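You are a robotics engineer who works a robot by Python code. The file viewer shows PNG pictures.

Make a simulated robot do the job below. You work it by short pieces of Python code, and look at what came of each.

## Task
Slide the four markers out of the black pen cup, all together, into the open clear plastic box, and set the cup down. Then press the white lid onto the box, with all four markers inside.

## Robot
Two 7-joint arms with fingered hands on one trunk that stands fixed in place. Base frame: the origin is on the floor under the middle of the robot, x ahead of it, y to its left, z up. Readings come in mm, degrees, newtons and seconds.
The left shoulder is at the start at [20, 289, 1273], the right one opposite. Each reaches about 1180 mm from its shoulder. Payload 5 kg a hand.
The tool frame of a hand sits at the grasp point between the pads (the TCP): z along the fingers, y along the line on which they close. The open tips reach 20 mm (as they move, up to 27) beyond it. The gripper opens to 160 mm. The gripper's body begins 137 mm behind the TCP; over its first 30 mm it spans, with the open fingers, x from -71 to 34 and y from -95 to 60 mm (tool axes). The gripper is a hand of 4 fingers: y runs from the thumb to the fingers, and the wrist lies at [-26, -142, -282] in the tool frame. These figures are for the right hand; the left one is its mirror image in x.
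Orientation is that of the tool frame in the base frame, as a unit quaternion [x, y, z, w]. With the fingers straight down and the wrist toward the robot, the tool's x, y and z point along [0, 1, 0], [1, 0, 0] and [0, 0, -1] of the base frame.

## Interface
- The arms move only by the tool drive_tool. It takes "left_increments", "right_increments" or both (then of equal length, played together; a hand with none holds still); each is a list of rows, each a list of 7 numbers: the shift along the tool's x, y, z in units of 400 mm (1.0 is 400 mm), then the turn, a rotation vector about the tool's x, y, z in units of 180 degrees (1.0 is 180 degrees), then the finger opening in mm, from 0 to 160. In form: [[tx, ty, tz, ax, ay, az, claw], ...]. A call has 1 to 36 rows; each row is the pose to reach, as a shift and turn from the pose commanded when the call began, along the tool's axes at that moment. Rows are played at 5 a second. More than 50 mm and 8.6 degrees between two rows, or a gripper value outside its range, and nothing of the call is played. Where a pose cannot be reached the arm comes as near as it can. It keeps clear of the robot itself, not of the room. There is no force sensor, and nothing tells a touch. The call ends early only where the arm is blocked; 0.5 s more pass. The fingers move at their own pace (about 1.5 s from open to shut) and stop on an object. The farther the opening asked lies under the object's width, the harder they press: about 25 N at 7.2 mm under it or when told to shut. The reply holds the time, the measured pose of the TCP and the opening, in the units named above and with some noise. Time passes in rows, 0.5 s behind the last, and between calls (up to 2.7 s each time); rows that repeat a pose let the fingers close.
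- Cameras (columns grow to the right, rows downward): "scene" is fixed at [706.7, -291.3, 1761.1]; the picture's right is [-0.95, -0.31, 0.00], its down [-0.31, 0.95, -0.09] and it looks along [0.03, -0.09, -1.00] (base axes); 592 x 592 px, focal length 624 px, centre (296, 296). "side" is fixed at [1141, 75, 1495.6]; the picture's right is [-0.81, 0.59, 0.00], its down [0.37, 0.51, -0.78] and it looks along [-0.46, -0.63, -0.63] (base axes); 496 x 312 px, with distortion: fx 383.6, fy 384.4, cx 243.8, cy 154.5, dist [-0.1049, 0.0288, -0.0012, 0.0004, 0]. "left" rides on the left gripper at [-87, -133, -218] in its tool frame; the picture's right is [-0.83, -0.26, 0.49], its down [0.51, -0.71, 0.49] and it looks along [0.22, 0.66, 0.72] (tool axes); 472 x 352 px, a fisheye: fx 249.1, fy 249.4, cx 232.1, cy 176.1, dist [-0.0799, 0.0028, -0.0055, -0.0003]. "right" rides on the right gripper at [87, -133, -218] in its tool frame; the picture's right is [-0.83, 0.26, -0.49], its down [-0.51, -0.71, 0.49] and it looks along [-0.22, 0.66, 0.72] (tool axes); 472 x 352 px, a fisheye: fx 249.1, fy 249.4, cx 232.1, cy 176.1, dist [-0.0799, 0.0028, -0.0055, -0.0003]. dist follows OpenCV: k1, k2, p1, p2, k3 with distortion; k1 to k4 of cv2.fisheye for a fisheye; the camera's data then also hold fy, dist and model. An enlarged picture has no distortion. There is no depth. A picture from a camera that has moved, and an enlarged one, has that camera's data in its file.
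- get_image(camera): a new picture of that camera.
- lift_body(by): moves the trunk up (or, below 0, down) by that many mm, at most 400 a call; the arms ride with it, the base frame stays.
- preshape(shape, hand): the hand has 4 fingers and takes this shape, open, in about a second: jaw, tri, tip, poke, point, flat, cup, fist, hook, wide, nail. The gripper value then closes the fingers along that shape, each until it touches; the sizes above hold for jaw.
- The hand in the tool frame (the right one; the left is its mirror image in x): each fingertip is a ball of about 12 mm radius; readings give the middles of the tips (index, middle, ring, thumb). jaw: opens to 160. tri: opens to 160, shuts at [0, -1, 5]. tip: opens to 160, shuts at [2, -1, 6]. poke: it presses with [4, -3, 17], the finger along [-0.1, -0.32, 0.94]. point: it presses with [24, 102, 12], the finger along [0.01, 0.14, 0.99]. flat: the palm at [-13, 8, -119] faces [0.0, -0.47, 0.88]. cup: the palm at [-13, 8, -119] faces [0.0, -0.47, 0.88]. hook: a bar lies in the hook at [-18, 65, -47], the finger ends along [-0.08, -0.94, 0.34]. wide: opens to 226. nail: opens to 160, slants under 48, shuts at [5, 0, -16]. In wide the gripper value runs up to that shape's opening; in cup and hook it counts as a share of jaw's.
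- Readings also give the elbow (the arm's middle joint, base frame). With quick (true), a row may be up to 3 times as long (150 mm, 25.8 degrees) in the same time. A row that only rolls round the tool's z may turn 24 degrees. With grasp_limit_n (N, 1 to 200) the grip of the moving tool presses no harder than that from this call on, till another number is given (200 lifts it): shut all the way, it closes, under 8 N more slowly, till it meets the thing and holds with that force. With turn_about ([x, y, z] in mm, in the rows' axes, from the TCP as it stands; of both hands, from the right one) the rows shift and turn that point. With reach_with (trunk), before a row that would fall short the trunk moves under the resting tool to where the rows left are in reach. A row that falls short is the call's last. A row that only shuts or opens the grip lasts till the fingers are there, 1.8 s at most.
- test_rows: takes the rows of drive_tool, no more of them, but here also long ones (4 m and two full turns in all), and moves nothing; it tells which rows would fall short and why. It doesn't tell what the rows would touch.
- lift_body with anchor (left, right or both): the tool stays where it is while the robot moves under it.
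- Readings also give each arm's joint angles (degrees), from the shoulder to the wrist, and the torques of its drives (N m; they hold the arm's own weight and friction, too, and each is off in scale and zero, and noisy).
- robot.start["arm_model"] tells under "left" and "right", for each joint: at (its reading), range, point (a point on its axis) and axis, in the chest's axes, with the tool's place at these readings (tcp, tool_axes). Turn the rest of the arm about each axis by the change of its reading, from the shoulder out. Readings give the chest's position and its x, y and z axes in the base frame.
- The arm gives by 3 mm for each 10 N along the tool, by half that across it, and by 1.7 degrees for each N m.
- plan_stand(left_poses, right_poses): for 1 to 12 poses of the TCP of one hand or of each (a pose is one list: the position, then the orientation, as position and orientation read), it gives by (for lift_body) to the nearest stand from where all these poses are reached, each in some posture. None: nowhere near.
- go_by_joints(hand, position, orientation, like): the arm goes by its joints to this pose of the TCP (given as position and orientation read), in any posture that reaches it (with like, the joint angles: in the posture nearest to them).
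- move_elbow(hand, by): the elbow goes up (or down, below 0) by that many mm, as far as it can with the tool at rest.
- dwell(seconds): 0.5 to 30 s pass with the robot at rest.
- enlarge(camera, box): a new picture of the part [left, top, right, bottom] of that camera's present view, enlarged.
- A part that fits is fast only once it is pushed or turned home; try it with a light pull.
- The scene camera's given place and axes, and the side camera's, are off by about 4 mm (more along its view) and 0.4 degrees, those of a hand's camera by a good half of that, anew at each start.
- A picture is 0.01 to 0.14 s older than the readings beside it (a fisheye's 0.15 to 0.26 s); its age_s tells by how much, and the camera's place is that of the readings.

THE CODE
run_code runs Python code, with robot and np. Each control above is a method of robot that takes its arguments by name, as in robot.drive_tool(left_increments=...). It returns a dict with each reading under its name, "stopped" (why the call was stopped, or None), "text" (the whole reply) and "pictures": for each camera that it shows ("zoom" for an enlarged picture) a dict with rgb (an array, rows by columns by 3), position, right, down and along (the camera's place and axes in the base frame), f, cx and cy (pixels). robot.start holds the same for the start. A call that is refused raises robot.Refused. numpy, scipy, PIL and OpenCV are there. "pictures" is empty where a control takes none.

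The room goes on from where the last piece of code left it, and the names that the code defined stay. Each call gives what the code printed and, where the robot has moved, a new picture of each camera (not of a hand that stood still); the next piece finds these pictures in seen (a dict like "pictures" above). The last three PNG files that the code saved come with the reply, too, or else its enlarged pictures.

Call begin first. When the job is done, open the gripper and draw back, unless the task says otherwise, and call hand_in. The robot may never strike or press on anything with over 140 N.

Request:
begin()

```text
The code runs in /workdir/runs/start0.
clock: 0.0
left_position: [729.5, -103.1, 1084.3]
left_orientation: [0.707, 0.708, 0.0, -0.001]
left_finger_gap: 160.0
left_shape: jaw
left_fingertips: [[-10.8, 91.0, 5.1], [18.9, 93.2, 5.5], [47.9, 92.7, 0.6], [0.2, -93.7, 3.2]]
left_joint angles: [125.6, 1.4, 56.7, 87.1, 89.8, 56.5, -93.6]
left_joint torques: [45.48, 9.05, 18.48, -11.19, -3.26, -0.15, 0.48]
left_elbow: [395.9, 271.5, 1517.0]
right_position: [604.2, -570.2, 1084.2]
right_orientation: [0.708, 0.707, 0.0, -0.001]
right_finger_gap: 159.5
right_shape: jaw
right_fingertips: [[11.0, 91.0, 5.1], [-18.1, 91.8, 4.9], [-47.6, 93.1, -0.5], [-0.2, -93.0, 3.0]]
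right_joint angles: [170.7, 39.3, -17.2, 112.2, -48.7, -15.6, 6.5]
right_joint torques: [26.49, -27.83, 17.49, -12.97, 0.32, 4.21, 0.41]
right_elbow: [106.6, -580.8, 1604.1]
trunk travel left (down, up): [-275.0, 415.0]
chest position: [8.2, -3.7, 1271.8]
chest axes: [[1.0, -0.0002, -0.007], [0.0002, 1.0, 0.0039], [0.007, -0.0039, 1.0]]
at 0 s; pictures: scene, right, left, side
```

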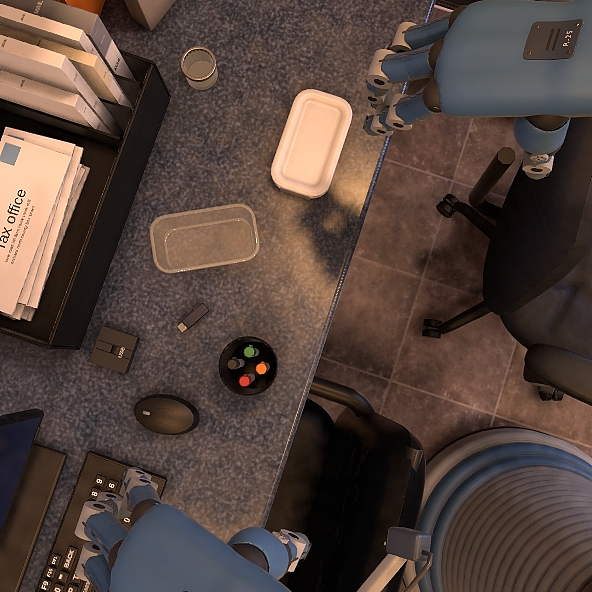

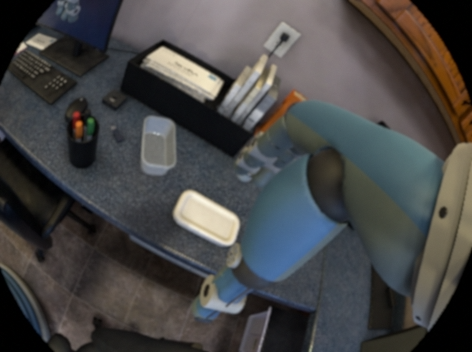

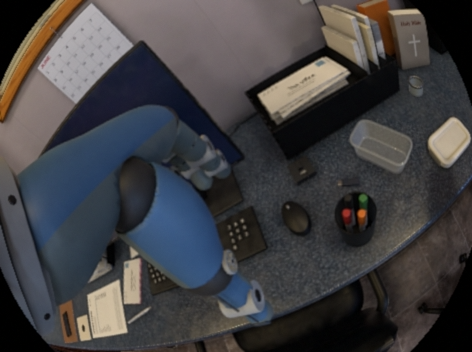

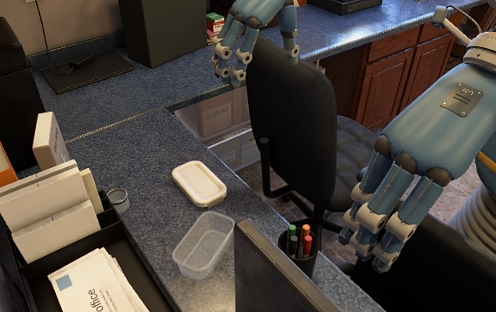

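```python
import json
print(robot.start.keys())
print(json.dumps(robot.start["arm_model"], default=str)[:5000])
for k,p in robot.start["pictures"].items():
    print(k,{a:(b if a!='rgb' else b.shape) for a,b in p.items()})
z1=robot.enlarge(camera="scene",box=[200,318,300,418])
z2=robot.enlarge(camera="scene",box=[140,175,270,305])
z3=robot.enlarge(camera="scene",box=[250,80,380,210])
print(z1['text'])
print({a:(b if a!='rgb' else b.shape) for a,b in z1['pictures']['zoom'].items()})
```

```text
dict_keys(['stopped', 'text', 'clock', 'left_position', 'left_orientation', 'left_finger_gap', 'left_shape', 'left_fingertips', 'left_joint angles', 'left_joint torques', 'left_elbow', 'right_position', 'right_orientation', 'right_finger_gap', 'right_shape', 'right_fingertips', 'right_joint angles', 'right_joint torques', 'right_elbow', 'trunk travel left (down, up)', 'chest position', 'chest axes', 'pictures', 'arm_model'])
{"left": {"at": [125.58, 1.36, 56.7, 87.13, 89.8, 56.47, -93.56], "range": [[-66.0, 170.0], [-23.0, 147.0], [-147.0, 147.0], [2.0, 144.0], [-164.0, 164.0], [-115.0, 115.0], [-172.0, 172.0]], "point": [[11.1, 213.2, 0.2], [11.1, 294.0, -0.1], [119.6, 297.5, 78.7], [384.6, 276.6, 247.6], [462.0, 168.7, 215.9], [568.3, -65.7, 103.8], [601.9, -66.0, 60.3]], "axis": [[0.0, -1.0, 0.0039], [-0.5875, 0.0032, 0.8092], [-0.809, -0.0259, -0.5873], [0.4805, 0.5463, -0.6861], [-0.3786, 0.8349, 0.3995], [0.7894, 0.0659, 0.6104], [-0.612, 0.0056, 0.7908]], "slides": [false, false, false, false, false, false, false], "tcp": [714.3, -94.0, -176.2], "tool_axes": [[0.0004, 1.0, -0.0068], [0.9999, -0.0003, 0.0128], [0.0128, -0.0068, -0.9999]]}, "right": {"at": [170.69, 39.34, -17.2, 112.24, -48.71, -15.64, 6.51], "range": [[-66.0, 170.0], [-23.0, 147.0], [-147.0, 147.0], [2.0, 144.0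], [-164.0, 164.0], [-115.0, 115.0], [-172.0, 172.0]], "point": [[11.1, -203.3, 1.8], [11.1, -284.1, 2.1], [27.1, -368.8, 105.0], [96.3, -574.3, 333.4], [218.0, -594.1, 274.6], [442.9, -586.8, 106.9], [476.6, -587.1, 63.4]], "axis": [[0.0, -1.0, 0.0039], [0.9879, -0.0006, -0.1549], [0.1198, -0.631, 0.7665], [0.3859, 0.7409, 0.5497], [0.8013, 0.026, -0.5977], [0.0888, -0.9932, 0.0758], [0.6122, -0.0056, -0.7907]], "slides": [false, false, false, false, false, false, false], "tcp": [589.1, -562.3, -173.3], "tool_axes": [[0.0009, 1.0, -0.0064], [0.9999, -0.0008, 0.0131], [0.0131, -0.0064, -0.9999]]}}
scene {'position': array([ 706.7, -291.3, 1761.1]), 'right': array([-0.9506, -0.3104,  0.    ]), 'down': array([-0.3091,  0.9463, -0.0944]), 'along': array([ 0.0293, -0.0897, -0.9955]), 'f': 623.9, 'cx': 296.0, 'cy': 296.0, 'age_s': 0.071, 'rgb': (592, 592, 3)}
right {'position': array([ 472.4, -484.6, 1301.2]), 'right': array([ 0.2588, -0.8355,  0.4848]), 'down': array([-0.7102, -0.5048, -0.4908]), 'along': array([ 0.6548, -0.2172, -0.724 ]), 'f': 249.1, 'cx': 232.1, 'cy': 176.1, 'fy': 249.4, 'dist': array([-0.0799,  0.0028, -0.0055, -0.0003]), 'model': 'fisheye', 'age_s': 0.24, 'rgb': (352, 472, 3)}
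left {'position': array([ 596.8, -191.2, 1303.9]), 'right': array([-0.2597, -0.834 , -0.4868]), 'down': array([-0.7092,  0.5069, -0.4899]), 'along': array([ 0.6554,  0.2181, -0.7231]), 'f': 249.1, 'cx': 232.1, 'cy': 176.1, 'fy': 249.4, 'dist': array([-0.0799,  0.0028, -0.0055, -0.0003]), 'model': 'fisheye', 'age_s': 0.198, 'rgb': (352, 472, 3)}
side {'position': array([1141. ,   75. , 1495.6]), 'right': array([-0.8059,  0.592 ,  0.    ]), 'down': array([ 0.3715,  0.5057, -0.7786]), 'along': array([-0.4609, -0.6275, -0.6275]), 'f': 383.6, 'cx': 243.8, 'cy': 154.5, 'fy': 384.4, 'dist': array([-0.1049,  0.0288, -0.0012,  0.0004,  0.    ]), 'model': 'radial', 'age_s': 0.097, 'rgb': (312, 496, 3)}
5.92 times; it has an f, cx and cy of its own
{'position': array([ 706.7, -291.3, 1761.1]), 'right': array([-0.9506, -0.3104,  0.    ]), 'down': array([-0.3091,  0.9463, -0.0944]), 'along': array([ 0.0293, -0.0897, -0.9955]), 'f': 3693.4, 'cx': 568.3, 'cy': -130.2, 'age_s': 0.071, 'rgb': (592, 592, 3)}
at 0 s; pictures: 002_zoom.png, 003_zoom.png, 004_zoom.png
```

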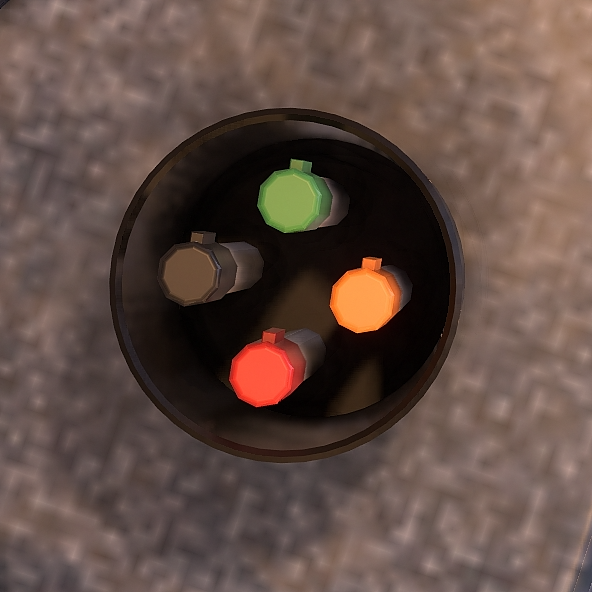

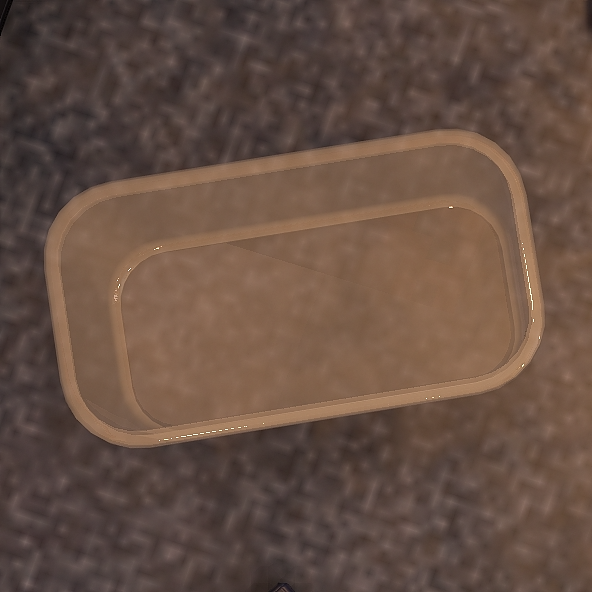

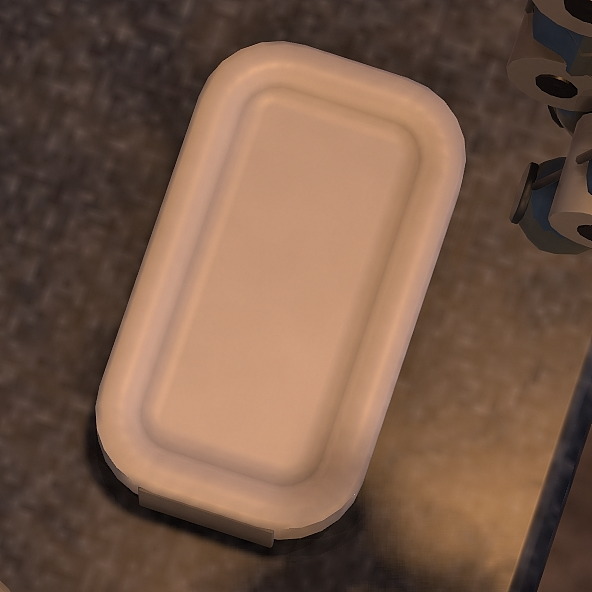

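```python
Z={'s_cup':z1['pictures']['zoom'],'s_box':z2['pictures']['zoom'],'s_lid':z3['pictures']['zoom']}
Z['d_cup']=robot.enlarge(camera="side",box=[255,210,345,300])['pictures']['zoom']
Z['d_box']=robot.enlarge(camera="side",box=[160,200,250,290])['pictures']['zoom']
Z['d_lid']=robot.enlarge(camera="side",box=[160,145,240,225])['pictures']['zoom']
for k in Z: print(k,{a:(b if a!='rgb' else b.shape) for a,b in Z[k].items()})
```

```text
s_cup {'position': array([ 706.7, -291.3, 1761.1]), 'right': array([-0.9506, -0.3104,  0.    ]), 'down': array([-0.3091,  0.9463, -0.0944]), 'along': array([ 0.0293, -0.0897, -0.9955]), 'f': 3693.4, 'cx': 568.3, 'cy': -130.2, 'age_s': 0.071, 'rgb': (592, 592, 3)}
s_box {'position': array([ 706.7, -291.3, 1761.1]), 'right': array([-0.9506, -0.3104,  0.    ]), 'down': array([-0.3091,  0.9463, -0.0944]), 'along': array([ 0.0293, -0.0897, -0.9955]), 'f': 2841.1, 'cx': 710.4, 'cy': 551.0, 'age_s': 0.071, 'rgb': (592, 592, 3)}
s_lid {'position': array([ 706.7, -291.3, 1761.1]), 'right': array([-0.9506, -0.3104,  0.    ]), 'down': array([-0.3091,  0.9463, -0.0944]), 'along': array([ 0.0293, -0.0897, -0.9955]), 'f': 2841.1, 'cx': 209.5, 'cy': 983.6, 'age_s': 0.071, 'rgb': (592, 592, 3)}
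d_cup {'position': array([1141. ,   75. , 1495.6]), 'right': array([-0.8059,  0.592 ,  0.    ]), 'down': array([ 0.3715,  0.5057, -0.7786]), 'along': array([-0.4609, -0.6275, -0.6275]), 'f': 1282.8, 'cx': 56.1, 'cy': -185.7, 'age_s': 0.097, 'rgb': (312, 496, 3)}
d_box {'position': array([1141. ,   75. , 1495.6]), 'right': array([-0.8059,  0.592 ,  0.    ]), 'down': array([ 0.3715,  0.5057, -0.7786]), 'along': array([-0.4609, -0.6275, -0.6275]), 'f': 1293.6, 'cx': 381.3, 'cy': -153.6, 'age_s': 0.097, 'rgb': (312, 496, 3)}
d_lid {'position': array([1141. ,   75. , 1495.6]), 'right': array([-0.8059,  0.592 ,  0.    ]), 'down': array([ 0.3715,  0.5057, -0.7786]), 'along': array([-0.4609, -0.6275, -0.6275]), 'f': 1484.7, 'cx': 418.9, 'cy': 36.6, 'age_s': 0.097, 'rgb': (312, 496, 3)}
at 0 s; pictures: 005_zoom.png, 006_zoom.png, 007_zoom.png
```

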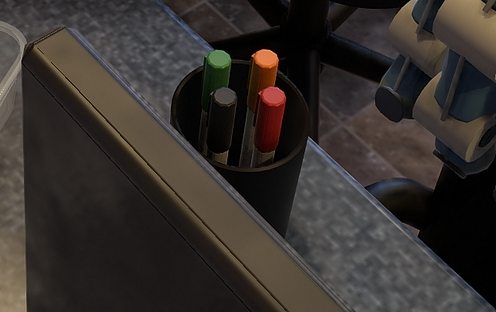

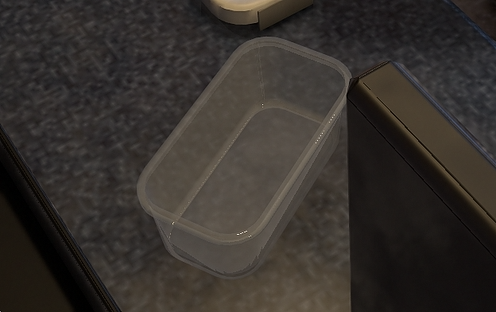

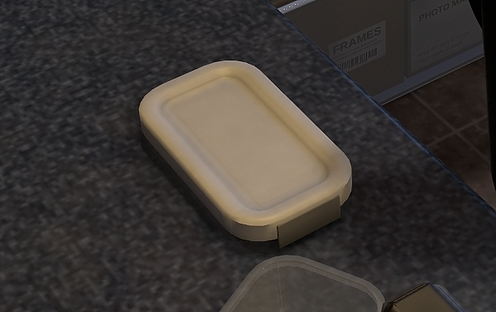

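```python
Z['l_cup']=robot.enlarge(camera="left",box=[320,180,390,250])['pictures']['zoom']
Z['l_box']=robot.enlarge(camera="left",box=[340,105,420,185])['pictures']['zoom']
Z['r_cup']=robot.enlarge(camera="right",box=[48,100,118,170])['pictures']['zoom']
for k in ['l_cup','l_box','r_cup']: print(k,{a:(b if a!='rgb' else b.shape) for a,b in Z[k].items()})
```

```text
l_cup {'position': array([ 596.8, -191.2, 1303.9]), 'right': array([-0.2597, -0.834 , -0.4868]), 'down': array([-0.7092,  0.5069, -0.4899]), 'along': array([ 0.6554,  0.2181, -0.7231]), 'f': 1073.1, 'cx': -399.8, 'cy': 23.0, 'age_s': 0.198, 'rgb': (472, 472, 3)}
l_box {'position': array([ 596.8, -191.2, 1303.9]), 'right': array([-0.2597, -0.834 , -0.4868]), 'down': array([-0.7092,  0.5069, -0.4899]), 'along': array([ 0.6554,  0.2181, -0.7231]), 'f': 773.9, 'cx': -364.7, 'cy': 375.3, 'age_s': 0.198, 'rgb': (472, 472, 3)}
r_cup {'position': array([ 472.4, -484.6, 1301.2]), 'right': array([ 0.2588, -0.8355,  0.4848]), 'down': array([-0.7102, -0.5048, -0.4908]), 'along': array([ 0.6548, -0.2172, -0.724 ]), 'f': 862.7, 'cx': 906.0, 'cy': 434.5, 'age_s': 0.24, 'rgb': (472, 472, 3)}
at 0 s; pictures: 008_zoom.png, 009_zoom.png, 010_zoom.png
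```

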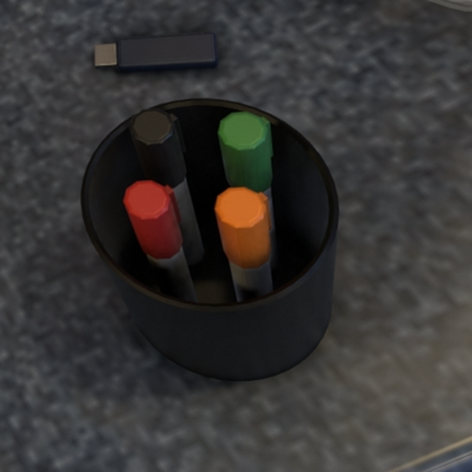

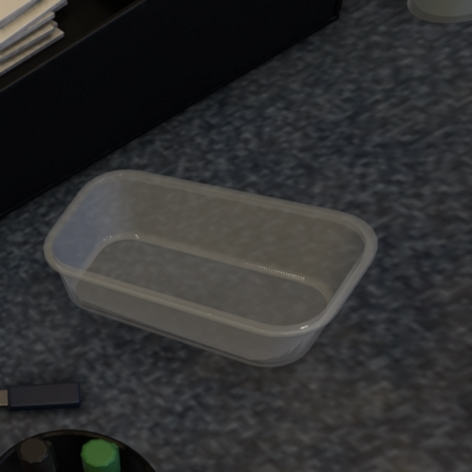

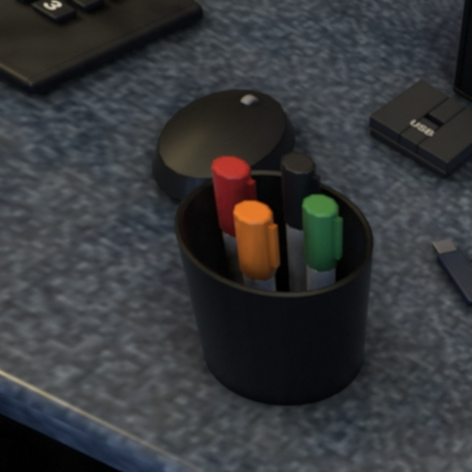

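```python
Z['r_box']=robot.enlarge(camera="right",box=[120,105,200,185])['pictures']['zoom']
Z['r_lid']=robot.enlarge(camera="right",box=[165,175,250,260])['pictures']['zoom']
Z['l_lid']=robot.enlarge(camera="left",box=[410,110,472,172])['pictures']['zoom']
for k in ['r_box','r_lid','l_lid']: print(k,{a:(b if a!='rgb' else b.shape) for a,b in Z[k].items()})
```

```text
r_box {'position': array([ 472.4, -484.6, 1301.2]), 'right': array([ 0.2588, -0.8355,  0.4848]), 'down': array([-0.7102, -0.5048, -0.4908]), 'along': array([ 0.6548, -0.2172, -0.724 ]), 'f': 1231.2, 'cx': 631.5, 'cy': 411.9, 'age_s': 0.24, 'rgb': (472, 472, 3)}
r_lid {'position': array([ 472.4, -484.6, 1301.2]), 'right': array([ 0.2588, -0.8355,  0.4848]), 'down': array([-0.7102, -0.5048, -0.4908]), 'along': array([ 0.6548, -0.2172, -0.724 ]), 'f': 1275.4, 'cx': 374.1, 'cy': 5.7, 'age_s': 0.24, 'rgb': (472, 472, 3)}
l_lid {'position': array([ 596.8, -191.2, 1303.9]), 'right': array([-0.2597, -0.834 , -0.4868]), 'down': array([-0.7092,  0.5069, -0.4899]), 'along': array([ 0.6554,  0.2181, -0.7231]), 'f': 445.9, 'cx': -413.8, 'cy': 362.4, 'age_s': 0.198, 'rgb': (472, 472, 3)}
at 0 s; pictures: 011_zoom.png, 012_zoom.png, 013_zoom.png
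```

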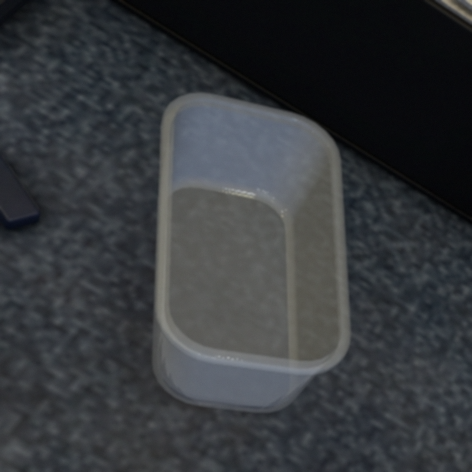

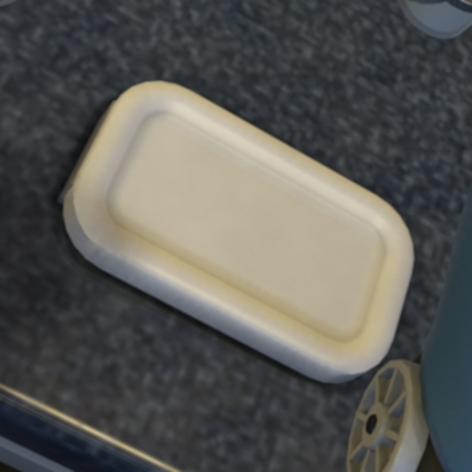

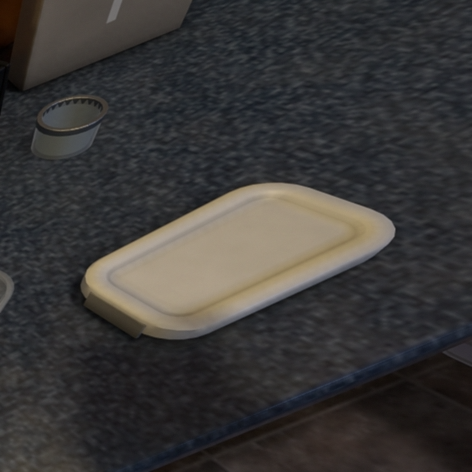

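```python
import cv2
from PIL import Image, ImageDraw
from scipy.spatial.transform import Rotation as Rot
from scipy.optimize import least_squares
np.set_printoptions(precision=1,suppress=True,linewidth=150)
def ray(p,u,v):
    if p.get('model')=='fisheye':
        K=np.array([[p['f'],0,p['cx']],[0,p['fy'],p['cy']],[0,0,1]])
        x,y=cv2.fisheye.undistortPoints(np.array([[[u,v]]],float),K,np.array(p['dist'],float)).ravel()
    elif p.get('model')=='radial':
        K=np.array([[p['f'],0,p['cx']],[0,p['fy'],p['cy']],[0,0,1]])
        x,y=cv2.undistortPoints(np.array([[[u,v]]],float),K,np.array(p['dist'],float)).ravel()
    else:
        x=(u-p['cx'])/p['f']; y=(v-p['cy'])/p['f']
    d=p['along']+x*p['right']+y*p['down']
    return np.array(p['position'],float),d/np.linalg.norm(d)
def proj(p,P):
    P=np.atleast_2d(P).astype(float)-p['position']
    c=np.stack([P@p['right'],P@p['down'],P@p['along']],1)
    if p.get('model')=='fisheye':
        r=np.hypot(c[:,0],c[:,1]); th=np.arctan2(r,c[:,2]); k=p['dist']
        td=th*(1+k[0]*th**2+k[1]*th**4+k[2]*th**6+k[3]*th**8)
        return np.stack([p['cx']+p['f']*td*c[:,0]/r,p['cy']+p['fy']*td*c[:,1]/r],1)
    if p.get('model')=='radial':
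        K=np.array([[p['f'],0,p['cx']],[0,p['fy'],p['cy']],[0,0,1]])
        return cv2.projectPoints(c,np.zeros(3),np.zeros(3),K,np.array(p['dist'],float))[0].reshape(-1,2)
    return np.stack([p['cx']+p['f']*c[:,0]/c[:,2],p['cy']+p['f']*c[:,1]/c[:,2]],1)
def tri(obs):
    A=np.zeros((3,3));b=np.zeros(3);R=[]
    for p,u,v in obs:
        o,d=ray(p,u,v);M=np.eye(3)-np.outer(d,d);A+=M;b+=M@o;R.append((o,M))
    X=np.linalg.solve(A,b)
    return X,[M@(X-o) for o,M in R]
def onz(p,u,v,z):
    o,d=ray(p,u,v);return o+d*(z-o[2])/d[2]
obs={'g':[(290,201),(217,58),(244,131),(320,206)],'k':[(190,273),(223,97),(153,127),(297,163)],'o':[(363,300),(265,58),(241,208),(253,212)],'r':[(263,374),(272,96),(148,200),(231,167)]}
for k,o in obs.items():
    X,res=tri([(Z[n],*uv) for n,uv in zip(['s_cup','d_cup','l_cup','r_cup'],o)])
    print(k,X,res)
# usb stick's tip
```

```text
g [ 763.8 -276.3  899.4] [array([-5.7, -0.9, -0.4]), array([ 0.4,  0. , -0.3]), array([3.9, 3. , 0.9]), array([ 1.3, -2.2, -0.2])]
k [ 780.5 -252.8  899. ] [array([-5.8, -0.4, -0.6]), array([ 0.6, -0.2, -0.3]), array([3.7, 3. , 1.1]), array([ 1.5, -2.5, -0.3])]
o [ 740.6 -259.6  899.4] [array([-5.6, -0.6, -0.3]), array([ 0.5, -0.2, -0.2]), array([4.2, 2.7, 1. ]), array([ 1. , -2. , -0.5])]
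r [ 757.2 -236.3  899.3] [array([-5.6, -0.6, -0.4]), array([ 0.6, -0.2, -0.3]), array([3.9, 2.7, 1.2]), array([ 1. , -2. , -0.5])]
at 0 s; pictures: none, as the robot has not moved
```

```python
def rrect(cx,cy,z,L,W,r,ang,n=24):
    pts=[]
    for sx,sy,a0 in [(1,1,0),(-1,1,90),(-1,-1,180),(1,-1,270)]:
        for a in np.radians(np.linspace(a0,a0+90,n)):
            pts.append([sx*(L/2-r)+r*np.cos(a),sy*(W/2-r)+r*np.sin(a)])
    pts=np.array(pts);c,s=np.cos(np.radians(ang)),np.sin(np.radians(ang))
    return np.c_[cx+c*pts[:,0]-s*pts[:,1],cy+s*pts[:,0]+c*pts[:,1],np.full(len(pts),z)]
def sd_rrect(P,cx,cy,L,W,r,ang):
    c,s=np.cos(np.radians(ang)),np.sin(np.radians(ang))
    x=c*(P[:,0]-cx)+s*(P[:,1]-cy);y=-s*(P[:,0]-cx)+c*(P[:,1]-cy)
    qx=np.abs(x)-(L/2-r);qy=np.abs(y)-(W/2-r)
    return np.hypot(np.maximum(qx,0),np.maximum(qy,0))+np.minimum(np.maximum(qx,qy),0)-r
def circ(cx,cy,z,r,n=72):
    a=np.linspace(0,2*np.pi,n);return np.c_[cx+r*np.cos(a),cy+r*np.sin(a),np.full(n,z)]
# corrected cameras via marker residuals (simple shift)
shift={'s':np.array([-5.7,-.6,-.4]),'d':np.array([.5,-.2,-.3]),'l':np.array([3.9,2.8,1.]),'r':np.array([1.2,-2.2,-.4])}
def cam(n):
    p=dict(Z[n]);p['position']=p['position']+shift[n[0]];return p
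rim={'s_cup':[(110,285),(465,285),(287,108),(287,462),(162,160),(412,410)],
     'd_cup':[(171,105),(310,125),(240,60),(250,171)],
     'l_cup':[(82,195),(339,210),(200,98),(220,311)],
     'r_cup':[(176,222),(373,243),(270,171),(290,296)]}
def f(x):
    return np.concatenate([[np.hypot(*(onz(cam(n),u,v,x[2])[:2]-x[:2]))-x[3] for u,v in rim[n]] for n in rim])
s=least_squares(f,[760,-256,870,42]);print('cup rim',s.x,s.fun)
base={'l_cup':[(240,380),(180,365),(300,360),(145,335)],'r_cup':[(285,404),(230,390),(340,388)]}
def f2(x):
    return np.concatenate([[np.hypot(*(onz(cam(n),u,v,x[0])[:2]-s.x[:2]))-x[1] for u,v in base[n]] for n in base])
s2=least_squares(f2,[760,40]);print('cup base',s2.x,s2.fun)
brim={'s_box':[(150,174),(280,153),(420,131),(500,145),(526,190),(543,300),(530,365),(490,392),(330,418),(170,444),(100,438),(62,390),(46,280),(60,212)],
 'd_box':[(137,190),(190,108),(245,43),(300,43),(350,72),(310,165),(265,230),(225,244),(160,219)],
 'l_box':[(44,250),(80,192),(125,170),(240,190),(345,213),(378,245),(345,300),(290,337),(180,310),(70,277)],
 'r_box':[(190,93),(280,109),(335,140),(346,240),(350,345),(310,374),(220,364),(165,335),(158,220),(163,120)]}
def f3(x):
    return np.concatenate([sd_rrect(np.array([onz(cam(n),u,v,x[2]) for u,v in brim[n]]),x[0],x[1],*x[3:]) for n in brim])
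s3=least_squares(f3,[880,-390,820,165,90,25,27]);print('box rim',s3.x,s3.fun)
lidp={'s_lid':[(270,42),(350,58),(430,88),(465,150),(420,305),(365,480),(335,522),(97,410),(140,265),(195,100),(225,60)],
 'r_lid':[(160,81),(270,135),(380,198),(413,260),(395,335),(120,97)],
 'd_lid':[(139,105),(180,77),(230,61),(265,77),(310,120),(350,165)],
 'l_lid':[(85,278),(160,228),(240,188),(290,183),(350,201),(395,228)]}
def f4(x):
    return np.concatenate([sd_rrect(np.array([onz(cam(n),u,v,x[2]) for u,v in lidp[n]]),x[0],x[1],*x[3:]) for n in lidp])
s4=least_squares(f4,[770,-620,780,170,95,25,90]);print('lid',s4.x,s4.fun)
```

```text
cup rim [ 760.6 -256.3  865.8   42.2] [ 0.5  0.6  0.   0.2  0.4  0.4 -0.9  0.4 -0.6 -0.4  0.2  0.3  0.9  0.1 -0.8 -0.2 -0.6 -0.4]
cup base [756.3  39.8] [ 0.2  0.1  0.1 -0.3 -0.   0.7 -0.8]
box rim [ 889.7 -418.   814.9  165.3   93.4   28.4   27.5] [ 0.3  0.3  0.   0.6 -0.3 -0.6  0.  -0.8 -1.3 -1.4 -0.7 -0.1 -0.3  0.5 -2.7 -3.1 -3.3  0.3  0.1  4.3  3.6  1.4  0.2 -0.8  0.4  3.   3.5  2.5  1.2
 -0.5 -0.8 -1.8 -1.2 -0.1 -0.4 -0.1 -1.5 -1.2  0.1  0.8  0.9 -0.3 -0.8]
lid [ 783.6 -625.2  781.   172.3   97.5   28.7   91. ] [-0.9  0.3  0.   1.4  1.1  0.9  2.1  0.1  0.6 -0.2 -1.5  0.6  0.3 -1.2 -2.7 -2.1 -0.1 -2.3 -5.4 -5.3 -1.4 -1.5 -1.1 -1.7  1.4  2.1  6.2  6.2  4.2]
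at 0 s; pictures: none, as the robot has not moved
```

```python
S0=robot.start['pictures']
Z['s_ch']=robot.enlarge(camera="scene",box=[260,100,592,592])['pictures']['zoom']
Z['d_ch']=robot.enlarge(camera="side",box=[200,0,496,312])['pictures']['zoom']
Z['s_tray']=robot.enlarge(camera="scene",box=[0,30,330,360])['pictures']['zoom']
for k in ['s_ch','d_ch','s_tray']: print(k,Z[k]['f'],Z[k]['cx'],Z[k]['cy'])
for uv in [(320,350),(280,480),(385,150)]: print('edge',onz(S0['scene'],*uv,757)+shift['s'])
```

```text
s_ch 750.7 235.8 235.8
d_ch 362.1 242.1 153.6
s_tray 1119.2 531.0 477.2
edge [ 667.  -311.6  756.6]
edge [664.2 -98.3 756.6]
edge [ 666.  -658.5  756.6]
at 0 s; pictures: 014_zoom.png, 015_zoom.png, 016_zoom.png
```

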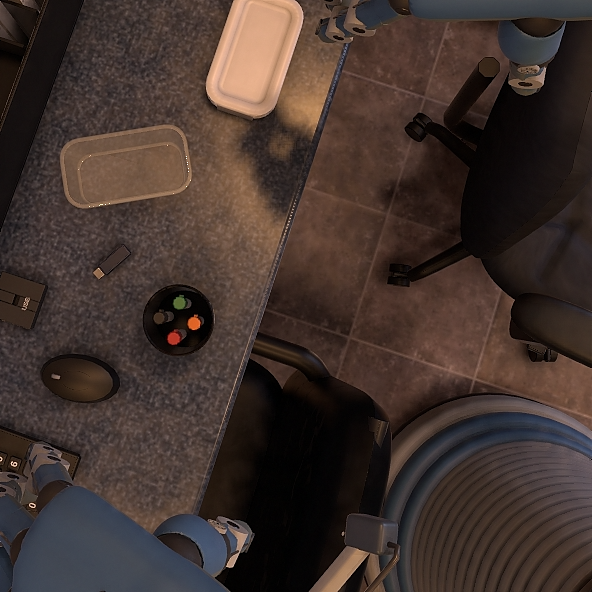

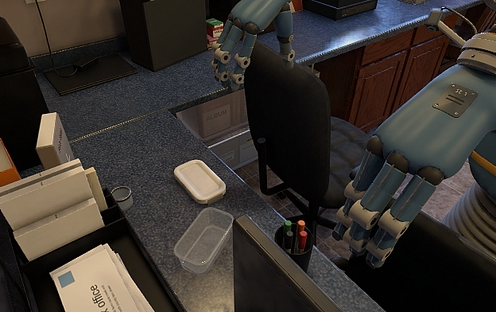

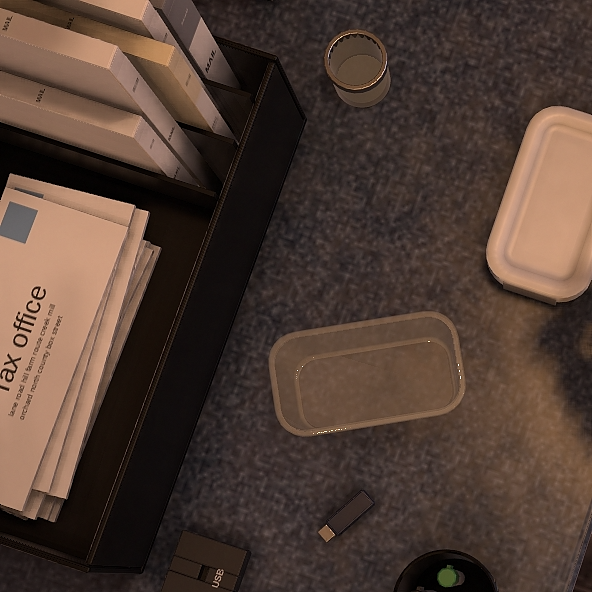

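```python
AM=robot.start['arm_model']
def fk(hand,q,chest=None,axes=None,pts=False):
    m=AM[hand];R=np.eye(3);t=np.zeros(3);P=[]
    for i in range(7):
        a=np.array(m['axis'][i]);a/=np.linalg.norm(a);p=np.array(m['point'][i])
        P.append(R@p+t)
        Ri=Rot.from_rotvec(a*np.radians(q[i]-m['at'][i])).as_matrix()
        t=t+R@(p-Ri@p);R=R@Ri
    pos=R@np.array(m['tcp'])+t;Rt=R@np.array(m['tool_axes']).T
    C=np.array(robot.start['chest axes'] if axes is None else axes).T;c=np.array(robot.start['chest position'] if chest is None else chest)
    if pts: return C@pos+c,C@Rt,np.array([C@p+c for p in P])
    return C@pos+c,C@Rt
print(fk('right',robot.start['right_joint angles'],pts=True))
def ik(hand,pos,R,q0,dz=0,w=0.02):
    rg=np.array(AM[hand]['range']);c=np.array(robot.start['chest position'])+[0,0,dz]
    def f(q):
        p,Rq=fk(hand,q,c)
        return np.r_[p-pos,np.degrees(Rot.from_matrix(Rq@R.T).as_rotvec())*4,w*(q-q0)]
    s=least_squares(f,np.clip(q0,rg[:,0]+3.1,rg[:,1]-3.1),bounds=(rg[:,0]+3,rg[:,1]-3))
    return s.x,np.linalg.norm(s.fun[:6])
print('monitor top',tri([(S0['left'],142,41),(S0['side'],240,220)]))
print('monitor bot',tri([(S0['left'],243,158),(S0['scene'],42,410)]))
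print('tray corner top',tri([(S0['left'],272,128),(Z['s_tray'],92,568)]))
print('tray corner top2',tri([(S0['side'],124,220),(Z['s_tray'],218,196)]))
print('tray base',onz(Z['s_tray'],305,120,757),onz(Z['s_tray'],142,572,757))
for z in (850,900,950,1000,1050):
    print(z,'ch2 side',onz(S0['side'],322,85,z),onz(S0['side'],250,42,z),'scene',onz(S0['scene'],592,250,z),onz(S0['scene'],485,290,z-350))
    print(z,'ch1',onz(S0['scene'],420,450,z),onz(S0['side'],430,212,z))
```

```text
(array([ 596.5, -565.8, 1092.8]), array([[ 0.,  1.,  0.],
       [ 1., -0., -0.],
       [-0.,  0., -1.]]), array([[  19.3, -207. , 1272.7],
       [  19.3, -287.8, 1272.7],
       [  36. , -372.8, 1375.2],
       [ 106.7, -579.1, 1602.5],
       [ 228. , -598.8, 1542.9],
       [ 451.9, -591.1, 1373.8],
       [ 485.3, -591.3, 1330.1]]))
monitor top (array([1012.1, -106.8, 1243.7]), [array([-0.1,  0.5, -0.3]), array([ 0.1, -0.5,  0.3])])
monitor bot (array([1024.2, -104.4,  868. ]), [array([-0. , -2. , -0.4]), array([0. , 2. , 0.4])])
tray corner top (array([1030.5, -200.1,  898.2]), [array([0.5, 2.3, 0.4]), array([-0.5, -2.3, -0.4])])
tray corner top2 (array([1033.4, -501.6,  897.1]), [array([ 3.9, -3.1,  2.3]), array([-3.9,  3.1, -2.3])])
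tray base [1039.4 -633.5  757. ] [1040.4 -192.9  757. ]
850 ch2 side [ 218.7 -719.7  850. ] [  193.9 -1169.8   850. ] scene [ 339. -574.  850.] [ 382.5 -535.8  500. ]
850 ch1 [ 495.7 -217.8  850. ] [ 445.3 -144.9  850. ]
900 ch2 side [ 290.2 -658.2  900. ] [  267.3 -1073.4   900. ] scene [ 359.2 -558.5  900. ] [ 395.3 -526.1  550. ]
900 ch1 [ 507.3 -221.8  900. ] [ 499.2 -127.9  900. ]
950 ch2 side [ 361.6 -596.6  950. ] [ 340.6 -977.   950. ] scene [ 379.4 -543.   950. ] [ 408.2 -516.4  600. ]
950 ch1 [ 518.9 -225.9  950. ] [ 553.1 -110.8  950. ]
1000 ch2 side [ 433.  -535.1 1000. ] [ 414.  -880.6 1000. ] scene [ 399.6 -527.5 1000. ] [ 421.1 -506.7  650. ]
1000 ch1 [ 530.4 -229.9 1000. ] [ 606.9  -93.8 1000. ]
1050 ch2 side [ 504.4 -473.5 1050. ] [ 487.3 -784.2 1050. ] scene [ 419.7 -511.9 1050. ] [ 433.9 -497.   700. ]
1050 ch1 [ 542.  -233.9 1050. ] [ 660.8  -76.8 1050. ]
at 0 s; pictures: none, as the robot has not moved
```

```python
TZ=757.
BOX=np.array([889.7,-418.]);BANG=27.5
def Rz(a): return Rot.from_euler('z',a,degrees=True).as_matrix()
def Ry(a): return Rot.from_euler('y',a,degrees=True).as_matrix()
def Rx(a): return Rot.from_euler('x',a,degrees=True).as_matrix()
def graspR(yaw,al):
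    z=np.array([np.cos(np.radians(al)),0,-np.sin(np.radians(al))]);y=np.array([0,-1.,0]);x=np.cross(y,z)
    return Rz(yaw)@np.c_[x,y,z]
# cup frame: origin rim centre, z to mouth. grasp: tool z along cup's +x
def cup_pose(tilt,s_l,z_l,roll,lat=0,ang=None):
    ang=BANG if ang is None else ang
    Rp=Rz(ang)@Ry(tilt)
    u=Rz(ang)[:,0];n=Rz(ang)[:,1]
    lip=np.r_[BOX,TZ]+u*(s_l-82.5)+n*lat+[0,0,z_l]
    return lip-Rp[:,0]*42.3, Rp@Rz(roll)
def tool_from_cup(c,Rc,al,dn): return c+Rc@np.array([0,0,-dn]),Rc@graspR(0,al)
q0=np.array(robot.start['right_joint angles'])
for al in (10,20):
  for roll in (0,-15,-30,-45):
    for tilt in (90,120,135):
        c,Rc=cup_pose(tilt,70,55,roll);p,R=tool_from_cup(c,Rc,al,36)
        w=p+R@np.array([-26,-142,-282])
        r=robot.plan_stand(right_poses=[list(p)+list(Rot.from_matrix(R).as_quat())])
        print(al,roll,tilt,'tcp',p,'wrist',w,'d',round(np.linalg.norm(w-[20,-289,1273])),round(np.linalg.norm((w-[20,-289,1273])[:2])),r['text'][:100])
```

```text
10 0 90 tcp [ 846.7 -440.4  854.3] wrist [ 801.8 -303.7 1136.5] d 794 782 by: -100.0
10 0 120 tcp [ 869.7 -428.4  866.6] wrist [ 947.3 -227.9 1099.4] d 945 929 by: None
10 0 135 tcp [ 882.6 -421.7  867.4] wrist [1008.7 -196.  1050.4] d 1018 993 by: None
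10 -15 90 tcp [ 846.7 -440.4  854.3] wrist [ 770.3 -243.1 1090.2] d 774 752 by: -200.0
10 -15 120 tcp [ 869.7 -428.4  866.6] wrist [ 895.2 -178.1 1059.2] d 908 882 by: None
10 -15 135 tcp [ 882.6 -421.7  867.4] wrist [ 948.1 -150.6 1017.6] d 972 938 by: None
10 -30 90 tcp [ 846.7 -440.4  854.3] wrist [ 745.5 -195.4 1027.7] d 772 731 by: -100.0
10 -30 120 tcp [ 869.7 -428.4  866.6] wrist [ 842.6 -144.8 1005.1] d 877 835 by: None
10 -30 135 tcp [ 882.6 -421.7  867.4] wrist [ 884.  -123.2  973.5] d 929 880 by: None
10 -45 90 tcp [ 846.7 -440.4  854.3] wrist [ 728.9 -163.5  953.5] d 788 720 by: -200.0
10 -45 120 tcp [ 869.7 -428.4  866.6] wrist [ 793.1 -130.1  940.8] d 856 789 by: None
10 -45 135 tcp [ 882.6 -421.7  867.4] wrist [ 820.9 -115.6  921. ] d 892 819 by: None
20 0 90 tcp [ 846.7 -440.4  854.3] wrist [ 845.  -281.2 1128.2] d 838 825 by: None
20 0 120 tcp [ 869.7 -428.4  866.6] wrist [ 980.9 -210.4 1067.8] d 986 964 by: None
20 0 135 tcp [ 882.6 -421.7  867.4] wrist [1034.  -182.8 1010.1] d 1053 1019 by: None
20 -15 90 tcp [ 846.7 -440.4  854.3] wrist [ 814.5 -222.6 1082.1] d 820 797 by: -200.0
20 -15 120 tcp [ 869.7 -428.4  866.6] wrist [ 930.  -162.5 1027.9] d 951 919 by: None
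20 -15 135 tcp [ 882.6 -421.7  867.4] wrist [ 974.5 -139.3  977.5] d 1010 966 by: None
20 -30 90 tcp [ 846.7 -440.4  854.3] wrist [ 790.5 -176.6 1020.5] d 819 779 by: 0.0
20 -30 120 tcp [ 869.7 -428.4  866.6] wrist [ 878.7 -130.7  974.6] d 923 873 by: None
20 -30 135 tcp [ 882.6 -421.7  867.4] wrist [ 912.  -113.4  934. ] d 970 909 by: None
20 -45 90 tcp [ 846.7 -440.4  854.3] wrist [ 774.8 -146.3  947.6] d 834 768 by: -100.0
20 -45 120 tcp [ 869.7 -428.4  866.6] wrist [ 830.6 -117.2  911.4] d 904 829 by: None
20 -45 135 tcp [ 882.6 -421.7  867.4] wrist [ 850.4 -106.9  882.4] d 936 850 by: None
at 0 s; pictures: scene, side
```

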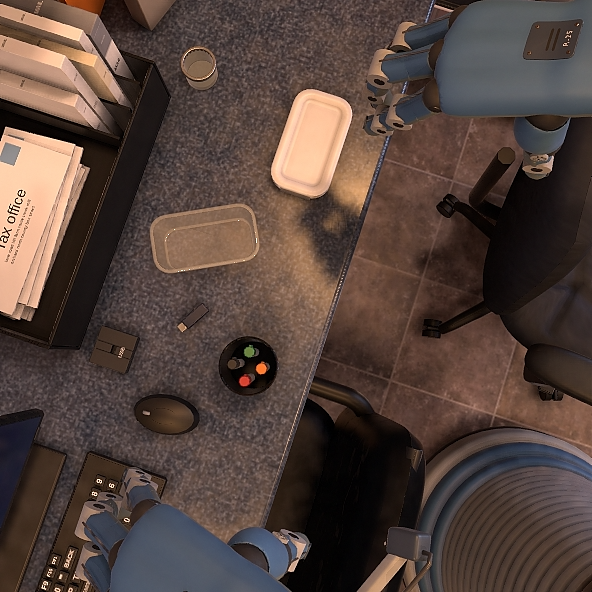

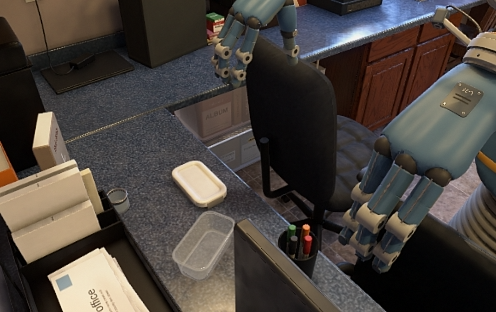

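```python
rng=np.random.default_rng(0)
def ik_multi(hand,p,R,dz,n=12):
    rg=np.array(AM[hand]['range']);out=[]
    for i in range(n):
        q0=rng.uniform(rg[:,0],rg[:,1])
        q,e=ik(hand,p,R,q0,dz,w=0.001)
        if e<1: out.append((min((q-rg[:,0]).min(),(rg[:,1]-q).min()),q))
    out.sort(key=lambda t:-t[0]);return out
def Q(R): return list(Rot.from_matrix(R).as_quat())
BOX0=BOX.copy()
for bx,ang in [((855,-425),50),((800,-440),70)]:
  BOX=np.array(bx,float)
  for al,roll in [(12,0),(12,-15)]:
    for tilt in (90,120,140):
        c,Rc=cup_pose(tilt,70,55,roll,ang=ang);p,R=tool_from_cup(c,Rc,al,36)
        w=p+R@np.array([-26,-142,-282])
        r=robot.plan_stand(right_poses=[list(p)+Q(R)])
        o=ik_multi('right',p,R,-150,6)
        print(bx,ang,al,roll,tilt,'wrist',w,round(np.linalg.norm((w-[20,-289,1273])[:2])),r['text'][:100],o[0] if o else None)
BOX=BOX0.copy()
def graspInv(al): return graspR(0,al)@Rz(180)
for al in (25,):
    for roll in (0,15):
      for tilt in (90,120,140):
        c,Rc=cup_pose(tilt,70,55,roll,ang=207.5);p=c+Rc@[0,0,-55];R=Rc@graspInv(al)
        w=p+R@np.array([-26,-142,-282])
        r=robot.plan_stand(right_poses=[list(p)+Q(R)])
        o=ik_multi('right',p,R,-100,6)
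        print('inv',al,roll,tilt,'wrist',w,round(np.linalg.norm((w-[20,-289,1273])[:2])),r['text'][:100],o[0] if o else None)
```

```text
(855, -425) 50 12 0 90 wrist [ 736.4 -345.4 1135.5] 719 by: -100.0 (np.float64(48.21411889426582), array([118.3,  30.5,  39.8,  76.4, -97.6, -66.8,  80.9]))
(855, -425) 50 12 0 120 wrist [ 840.6 -221.2 1093.6] 823 by: None (np.float64(18.618347396330467), array([ 109. ,   -4.4,    1.6,   43.8,  122.7,   72.8, -127.8]))
(855, -425) 50 12 0 140 wrist [ 896.3 -154.8 1022.1] 887 by: None None
(855, -425) 50 12 -15 90 wrist [ 684.3 -301.8 1089.2] 664 by: 0.0 (np.float64(47.909753941234015), array([122.1,  26.6,  31.3,  88.4,  66.9,  66.5, -76.2]))
(855, -425) 50 12 -15 120 wrist [ 773.7 -195.3 1053.5] 759 by: -200.0 (np.float64(32.73698994373909), array([ 111.1,    9.7,   31.5,   65.1, -104.2,  -82.2,   75.4]))
(855, -425) 50 12 -15 140 wrist [ 821.5 -138.3  992.3] 816 by: None (np.float64(3.0000000000000284), array([  70.3,    7.3,  120.7,   43. ,  161. , -105.4,   25.3]))
(800, -440) 70 12 0 90 wrist [ 661.3 -405.8 1135.5] 652 by: 0.0 (np.float64(35.81780963139556), array([ 134.2,   25.4,   12.2,   91. ,   89.2,   36. , -106.8]))
(800, -440) 70 12 0 120 wrist [ 716.8 -253.4 1093.6] 698 by: -200.0 (np.float64(21.107874364520683), array([ 101.4,   33.7,   67.7,   81.2,   51.2,   93.9, -125.6]))
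(800, -440) 70 12 0 140 wrist [ 746.4 -172.  1022.1] 736 by: 100.0 (np.float64(23.969048182660956), array([114.5,   1. ,  17.9,  70.5, -94.9, -76.8,  58.6]))
(800, -440) 70 12 -15 90 wrist [ 597.5 -382.6 1089.2] 585 by: 0.0 (np.float64(40.30437261962116), array([126.7,  44.3,  33. , 103.7,  47.7,  58. , -85.9]))
(800, -440) 70 12 -15 120 wrist [ 645.  -252.  1053.5] 626 by: 0.0 (np.float64(21.726555065617422), array([129.1,  -1.3,   3.3,  95.5,  72.7,  49.7, -84.1]))
(800, -440) 70 12 -15 140 wrist [ 670.4 -182.1  992.3] 659 by: -100.0 (np.float64(14.087990424905229), array([  99.3,   27.3,   58.3,   87. ,   33.7,  100.9, -123.9]))
inv 25 0 90 wrist [ 757.4 -326.8 1098.9] 738 by: -100.0 (np.float64(47.840958667175144), array([111. ,  24.8,  36.2,  70.6,  74.3,  46.8, -49.5]))
inv 25 0 120 wrist [ 640.6 -387.6 1016.6] 628 by: 0.0 (np.float64(52.05866665977473), array([ 90. ,  51. ,  69.6,  91.9,  18.4,  51.4, -17.6]))
inv 25 0 140 wrist [ 590.3 -413.8  929.2] 584 by: 0.0 (np.float64(35.80962723813289), array([113.1,  12.8,  -3.5,  94.9,  -2.6,  60.4,  79.8]))
inv 25 15 90 wrist [ 730.4 -274.9 1053.8] 711 by: -200.0 (np.float64(31.51510901271486), array([ 65.7,  32.5, 115.5,  76. ,  11.8,  82. , -73.3]))
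inv 25 15 120 wrist [ 633.6 -325.3  977.5] 615 by: 0.0 (np.float64(51.55931131572676), array([109.9,  29.2,  28.9,  92.4,  19.7,  62.9,  14.5]))
inv 25 15 140 wrist [ 593.9 -346.   900.2] 577 by: 0.0 (np.float64(40.06629673398349), array([96.6, 39.2, 41.3, 93.8, -4.3, 74.9, 28.8]))
at 0 s; pictures: scene, side
```

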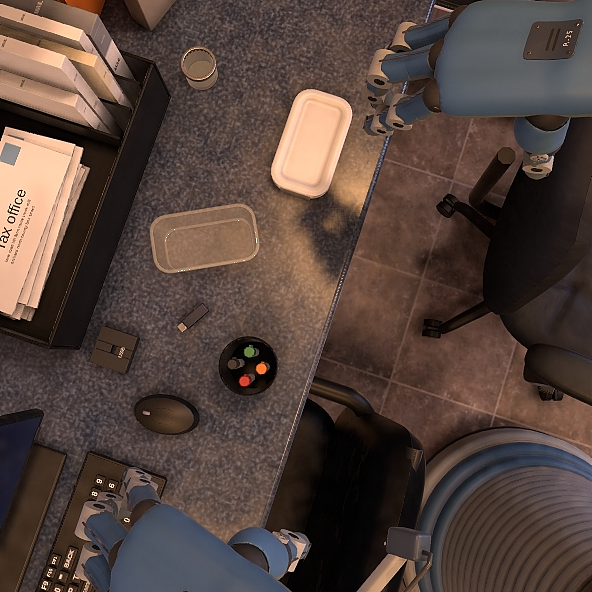

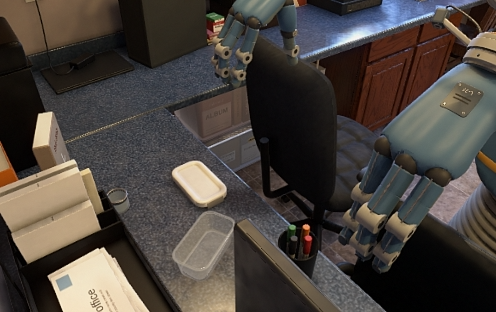

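```python
from scipy.spatial.transform import Slerp
R_down=np.array([[0,1,0],[1,0,0],[0,0,-1.]]).T
CMD={h:[np.array(robot.start[h+'_position'],float),R_down.copy(),160.] for h in('left','right')}
LAST=robot.start
def meas(h,r=None):
    r=r or LAST
    return np.array(r[h+'_position'],float),Rot.from_quat(r[h+'_orientation']).as_matrix()
def interp(p0,R0,p1,R1,step=30,astep=6):
    ang=np.degrees(np.linalg.norm(Rot.from_matrix(R0.T@R1).as_rotvec()))
    n=max(1,int(np.ceil(max(np.linalg.norm(p1-p0)/step,ang/astep))))
    rv=Rot.from_matrix(R0.T@R1).as_rotvec()
    return [(p0+(p1-p0)*i/n,R0@Rot.from_rotvec(rv*i/n).as_matrix()) for i in range(1,n+1)]
def rows_of(h,poses,g=None):
    p0,R0,g0=CMD[h];out=[]
    for ps in poses:
        p,R=ps[:2];gg=ps[2] if len(ps)>2 else (g0 if g is None else g)
        out.append([float(v) for v in np.r_[R0.T@(p-p0)/400,Rot.from_matrix(R0.T@R).as_rotvec()/np.pi,gg]])
    return out
def status(h):
    p,R=meas(h);pc,Rc,g=CMD[h]
    print(h,'p',p,'err',p-pc,'rot err',np.round(np.degrees(Rot.from_matrix(R@Rc.T).as_rotvec()),2).tolist(),'gap',LAST[h+'_finger_gap'],'q',LAST[h+'_joint angles'],'elbow',LAST[h+'_elbow'],'t',LAST['clock'],'stop',LAST['stopped'])
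def play(h,poses,g=None,quiet=False,**kw):
    global LAST
    for i in range(0,len(poses),36):
        ch=poses[i:i+36];rows=rows_of(h,ch,g)
        LAST=robot.drive_tool(**{h+'_increments':rows},**kw)
        CMD[h]=[np.array(ch[-1][0],float),ch[-1][1].copy(),rows[-1][6]]
        if LAST['stopped']:
            print('STOPPED',LAST['text']);status(h);return False
    if not quiet: status(h)
    return True
def goto(h,p=None,R=None,g=None,step=30,astep=6,**kw):
    p=CMD[h][0] if p is None else np.array(p,float);R=CMD[h][1] if R is None else R
    return play(h,interp(CMD[h][0],CMD[h][1],p,R,step,astep),g,**kw)
def test(h,poses,g=None):
    r=robot.test_rows(**{h+'_increments':rows_of(h,poses,g)});print(r['text']);return r
def zoom_at(camn,P,half,cur=None):
    p=robot.get_image(camera=camn)['pictures'][camn] if cur is None else cur
    u,v=proj(p,np.array(P,float))[0];H,W=p['rgb'].shape[:2]
    u=np.clip(u,half,W-half);v=np.clip(v,half,H-half)
    return robot.enlarge(camera=camn,box=[int(u-half),int(v-half),int(u+half),int(v+half)])['pictures']['zoom']
CAL=[]  # (camera, picture, tool pose)
def collect(camn,pts,half=60):
    cur=robot.get_image(camera=camn)['pictures'][camn];k=len(CAL)
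    for P in pts: CAL.append((camn,zoom_at(camn,P,half,cur),k))
PTS=[(860,-400,757),(760,-560,757),(800,-250,757)]
collect('left',PTS,55);collect('right',PTS,60)
collect('scene',PTS+[(930,-560,757),(900,-250,757)],85);collect('side',[(860,-470,757),(800,-650,757)],70)
pl=CMD['left'][0]+[-60,250,-20];Rl=Rz(-40)@R_down
test('left',interp(CMD['left'][0],CMD['left'][1],pl,Rl))
```

```text
every row is in reach
left fingertips at the last pose, as now bent (base frame): [[731.0, 82.0, 1061.0], [751.0, 104.0, 1060.0], [770.0, 126.0, 1066.0], [597.0, 209.0, 1063.0]]
at 0 s; pictures: scene, side, 074_zoom.png, 076_zoom.png, 077_zoom.png
```

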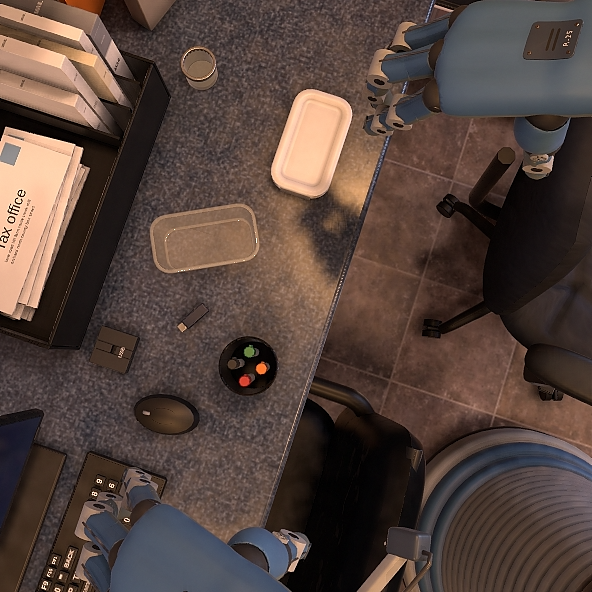

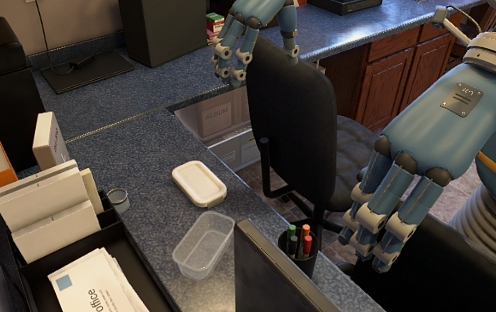

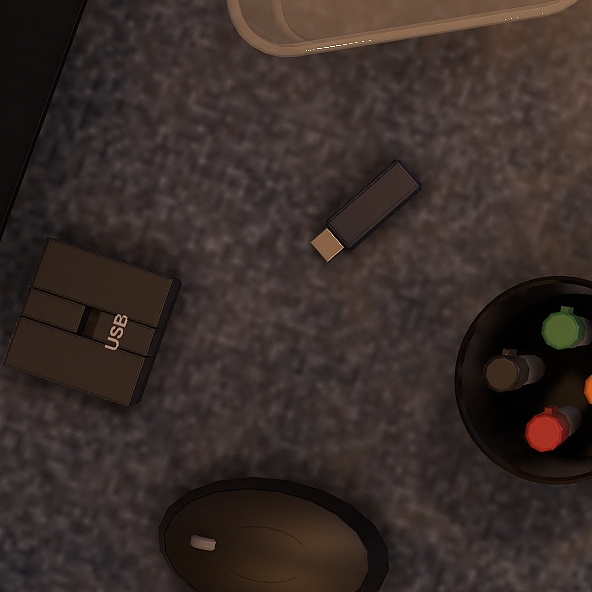

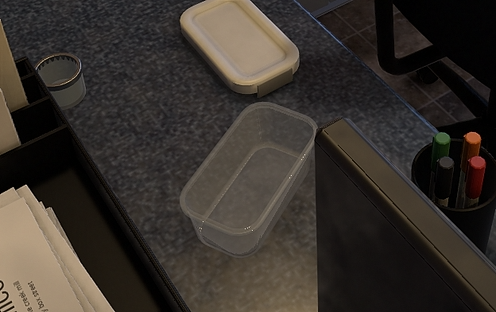

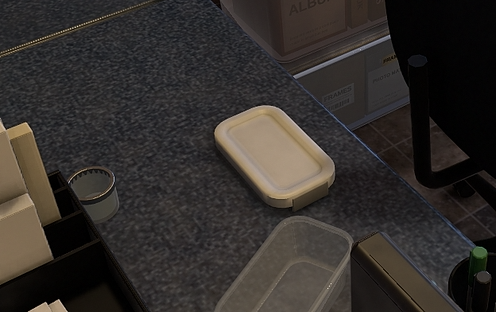

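```python
goto('left',[700,0,1090],Rz(-40)@R_down);collect('left',PTS,55)
goto('left',pl,Rl);collect('left',PTS,50)
goto('right',[700,-570,1040],Rz(0)@R_down);collect('right',PTS,65)
goto('right',[780,-520,1020],Rz(-45)@R_down);collect('right',PTS,65)
```

```text
left p [ 700.8    1.1 1090.5] err [0.8 1.1 0.5] rot err [-0.16, -0.2, -0.31] gap 160.0 q [121.4, 25.9, 61.6, 99.0, 95.7, 40.3, -146.2] elbow [381.3, 457.8, 1476.9] t 2.0 stop None
left p [ 667.9  149.3 1065.7] err [-1.6  2.4  1.4] rot err [-0.06, -0.15, -0.1] gap 160.0 q [123.2, 44.3, 57.6, 109.6, 94.5, 40.1, -155.5] elbow [314.7, 579.9, 1443.4] t 4.6 stop None
right p [ 698.8 -570.  1043.5] err [-1.2  0.   3.5] rot err [0.08, 0.08, -0.08] gap 159.6 q [153.3, 40.6, -5.7, 98.9, -46.2, -15.6, 5.5] elbow [200.9, -581.3, 1557.4] t 6.8 stop None
right p [ 778.3 -518.6 1022.8] err [-1.7  1.4  2.8] rot err [0.27, 0.24, -0.33] gap 159.6 q [135.1, -1.3, -20.7, 92.0, -19.5, -14.8, 53.1] elbow [357.9, -291.9, 1568.2] t 8.9 stop None
at 9 s; pictures: scene, right, left, side, 097_zoom.png, 098_zoom.png, 099_zoom.png
```

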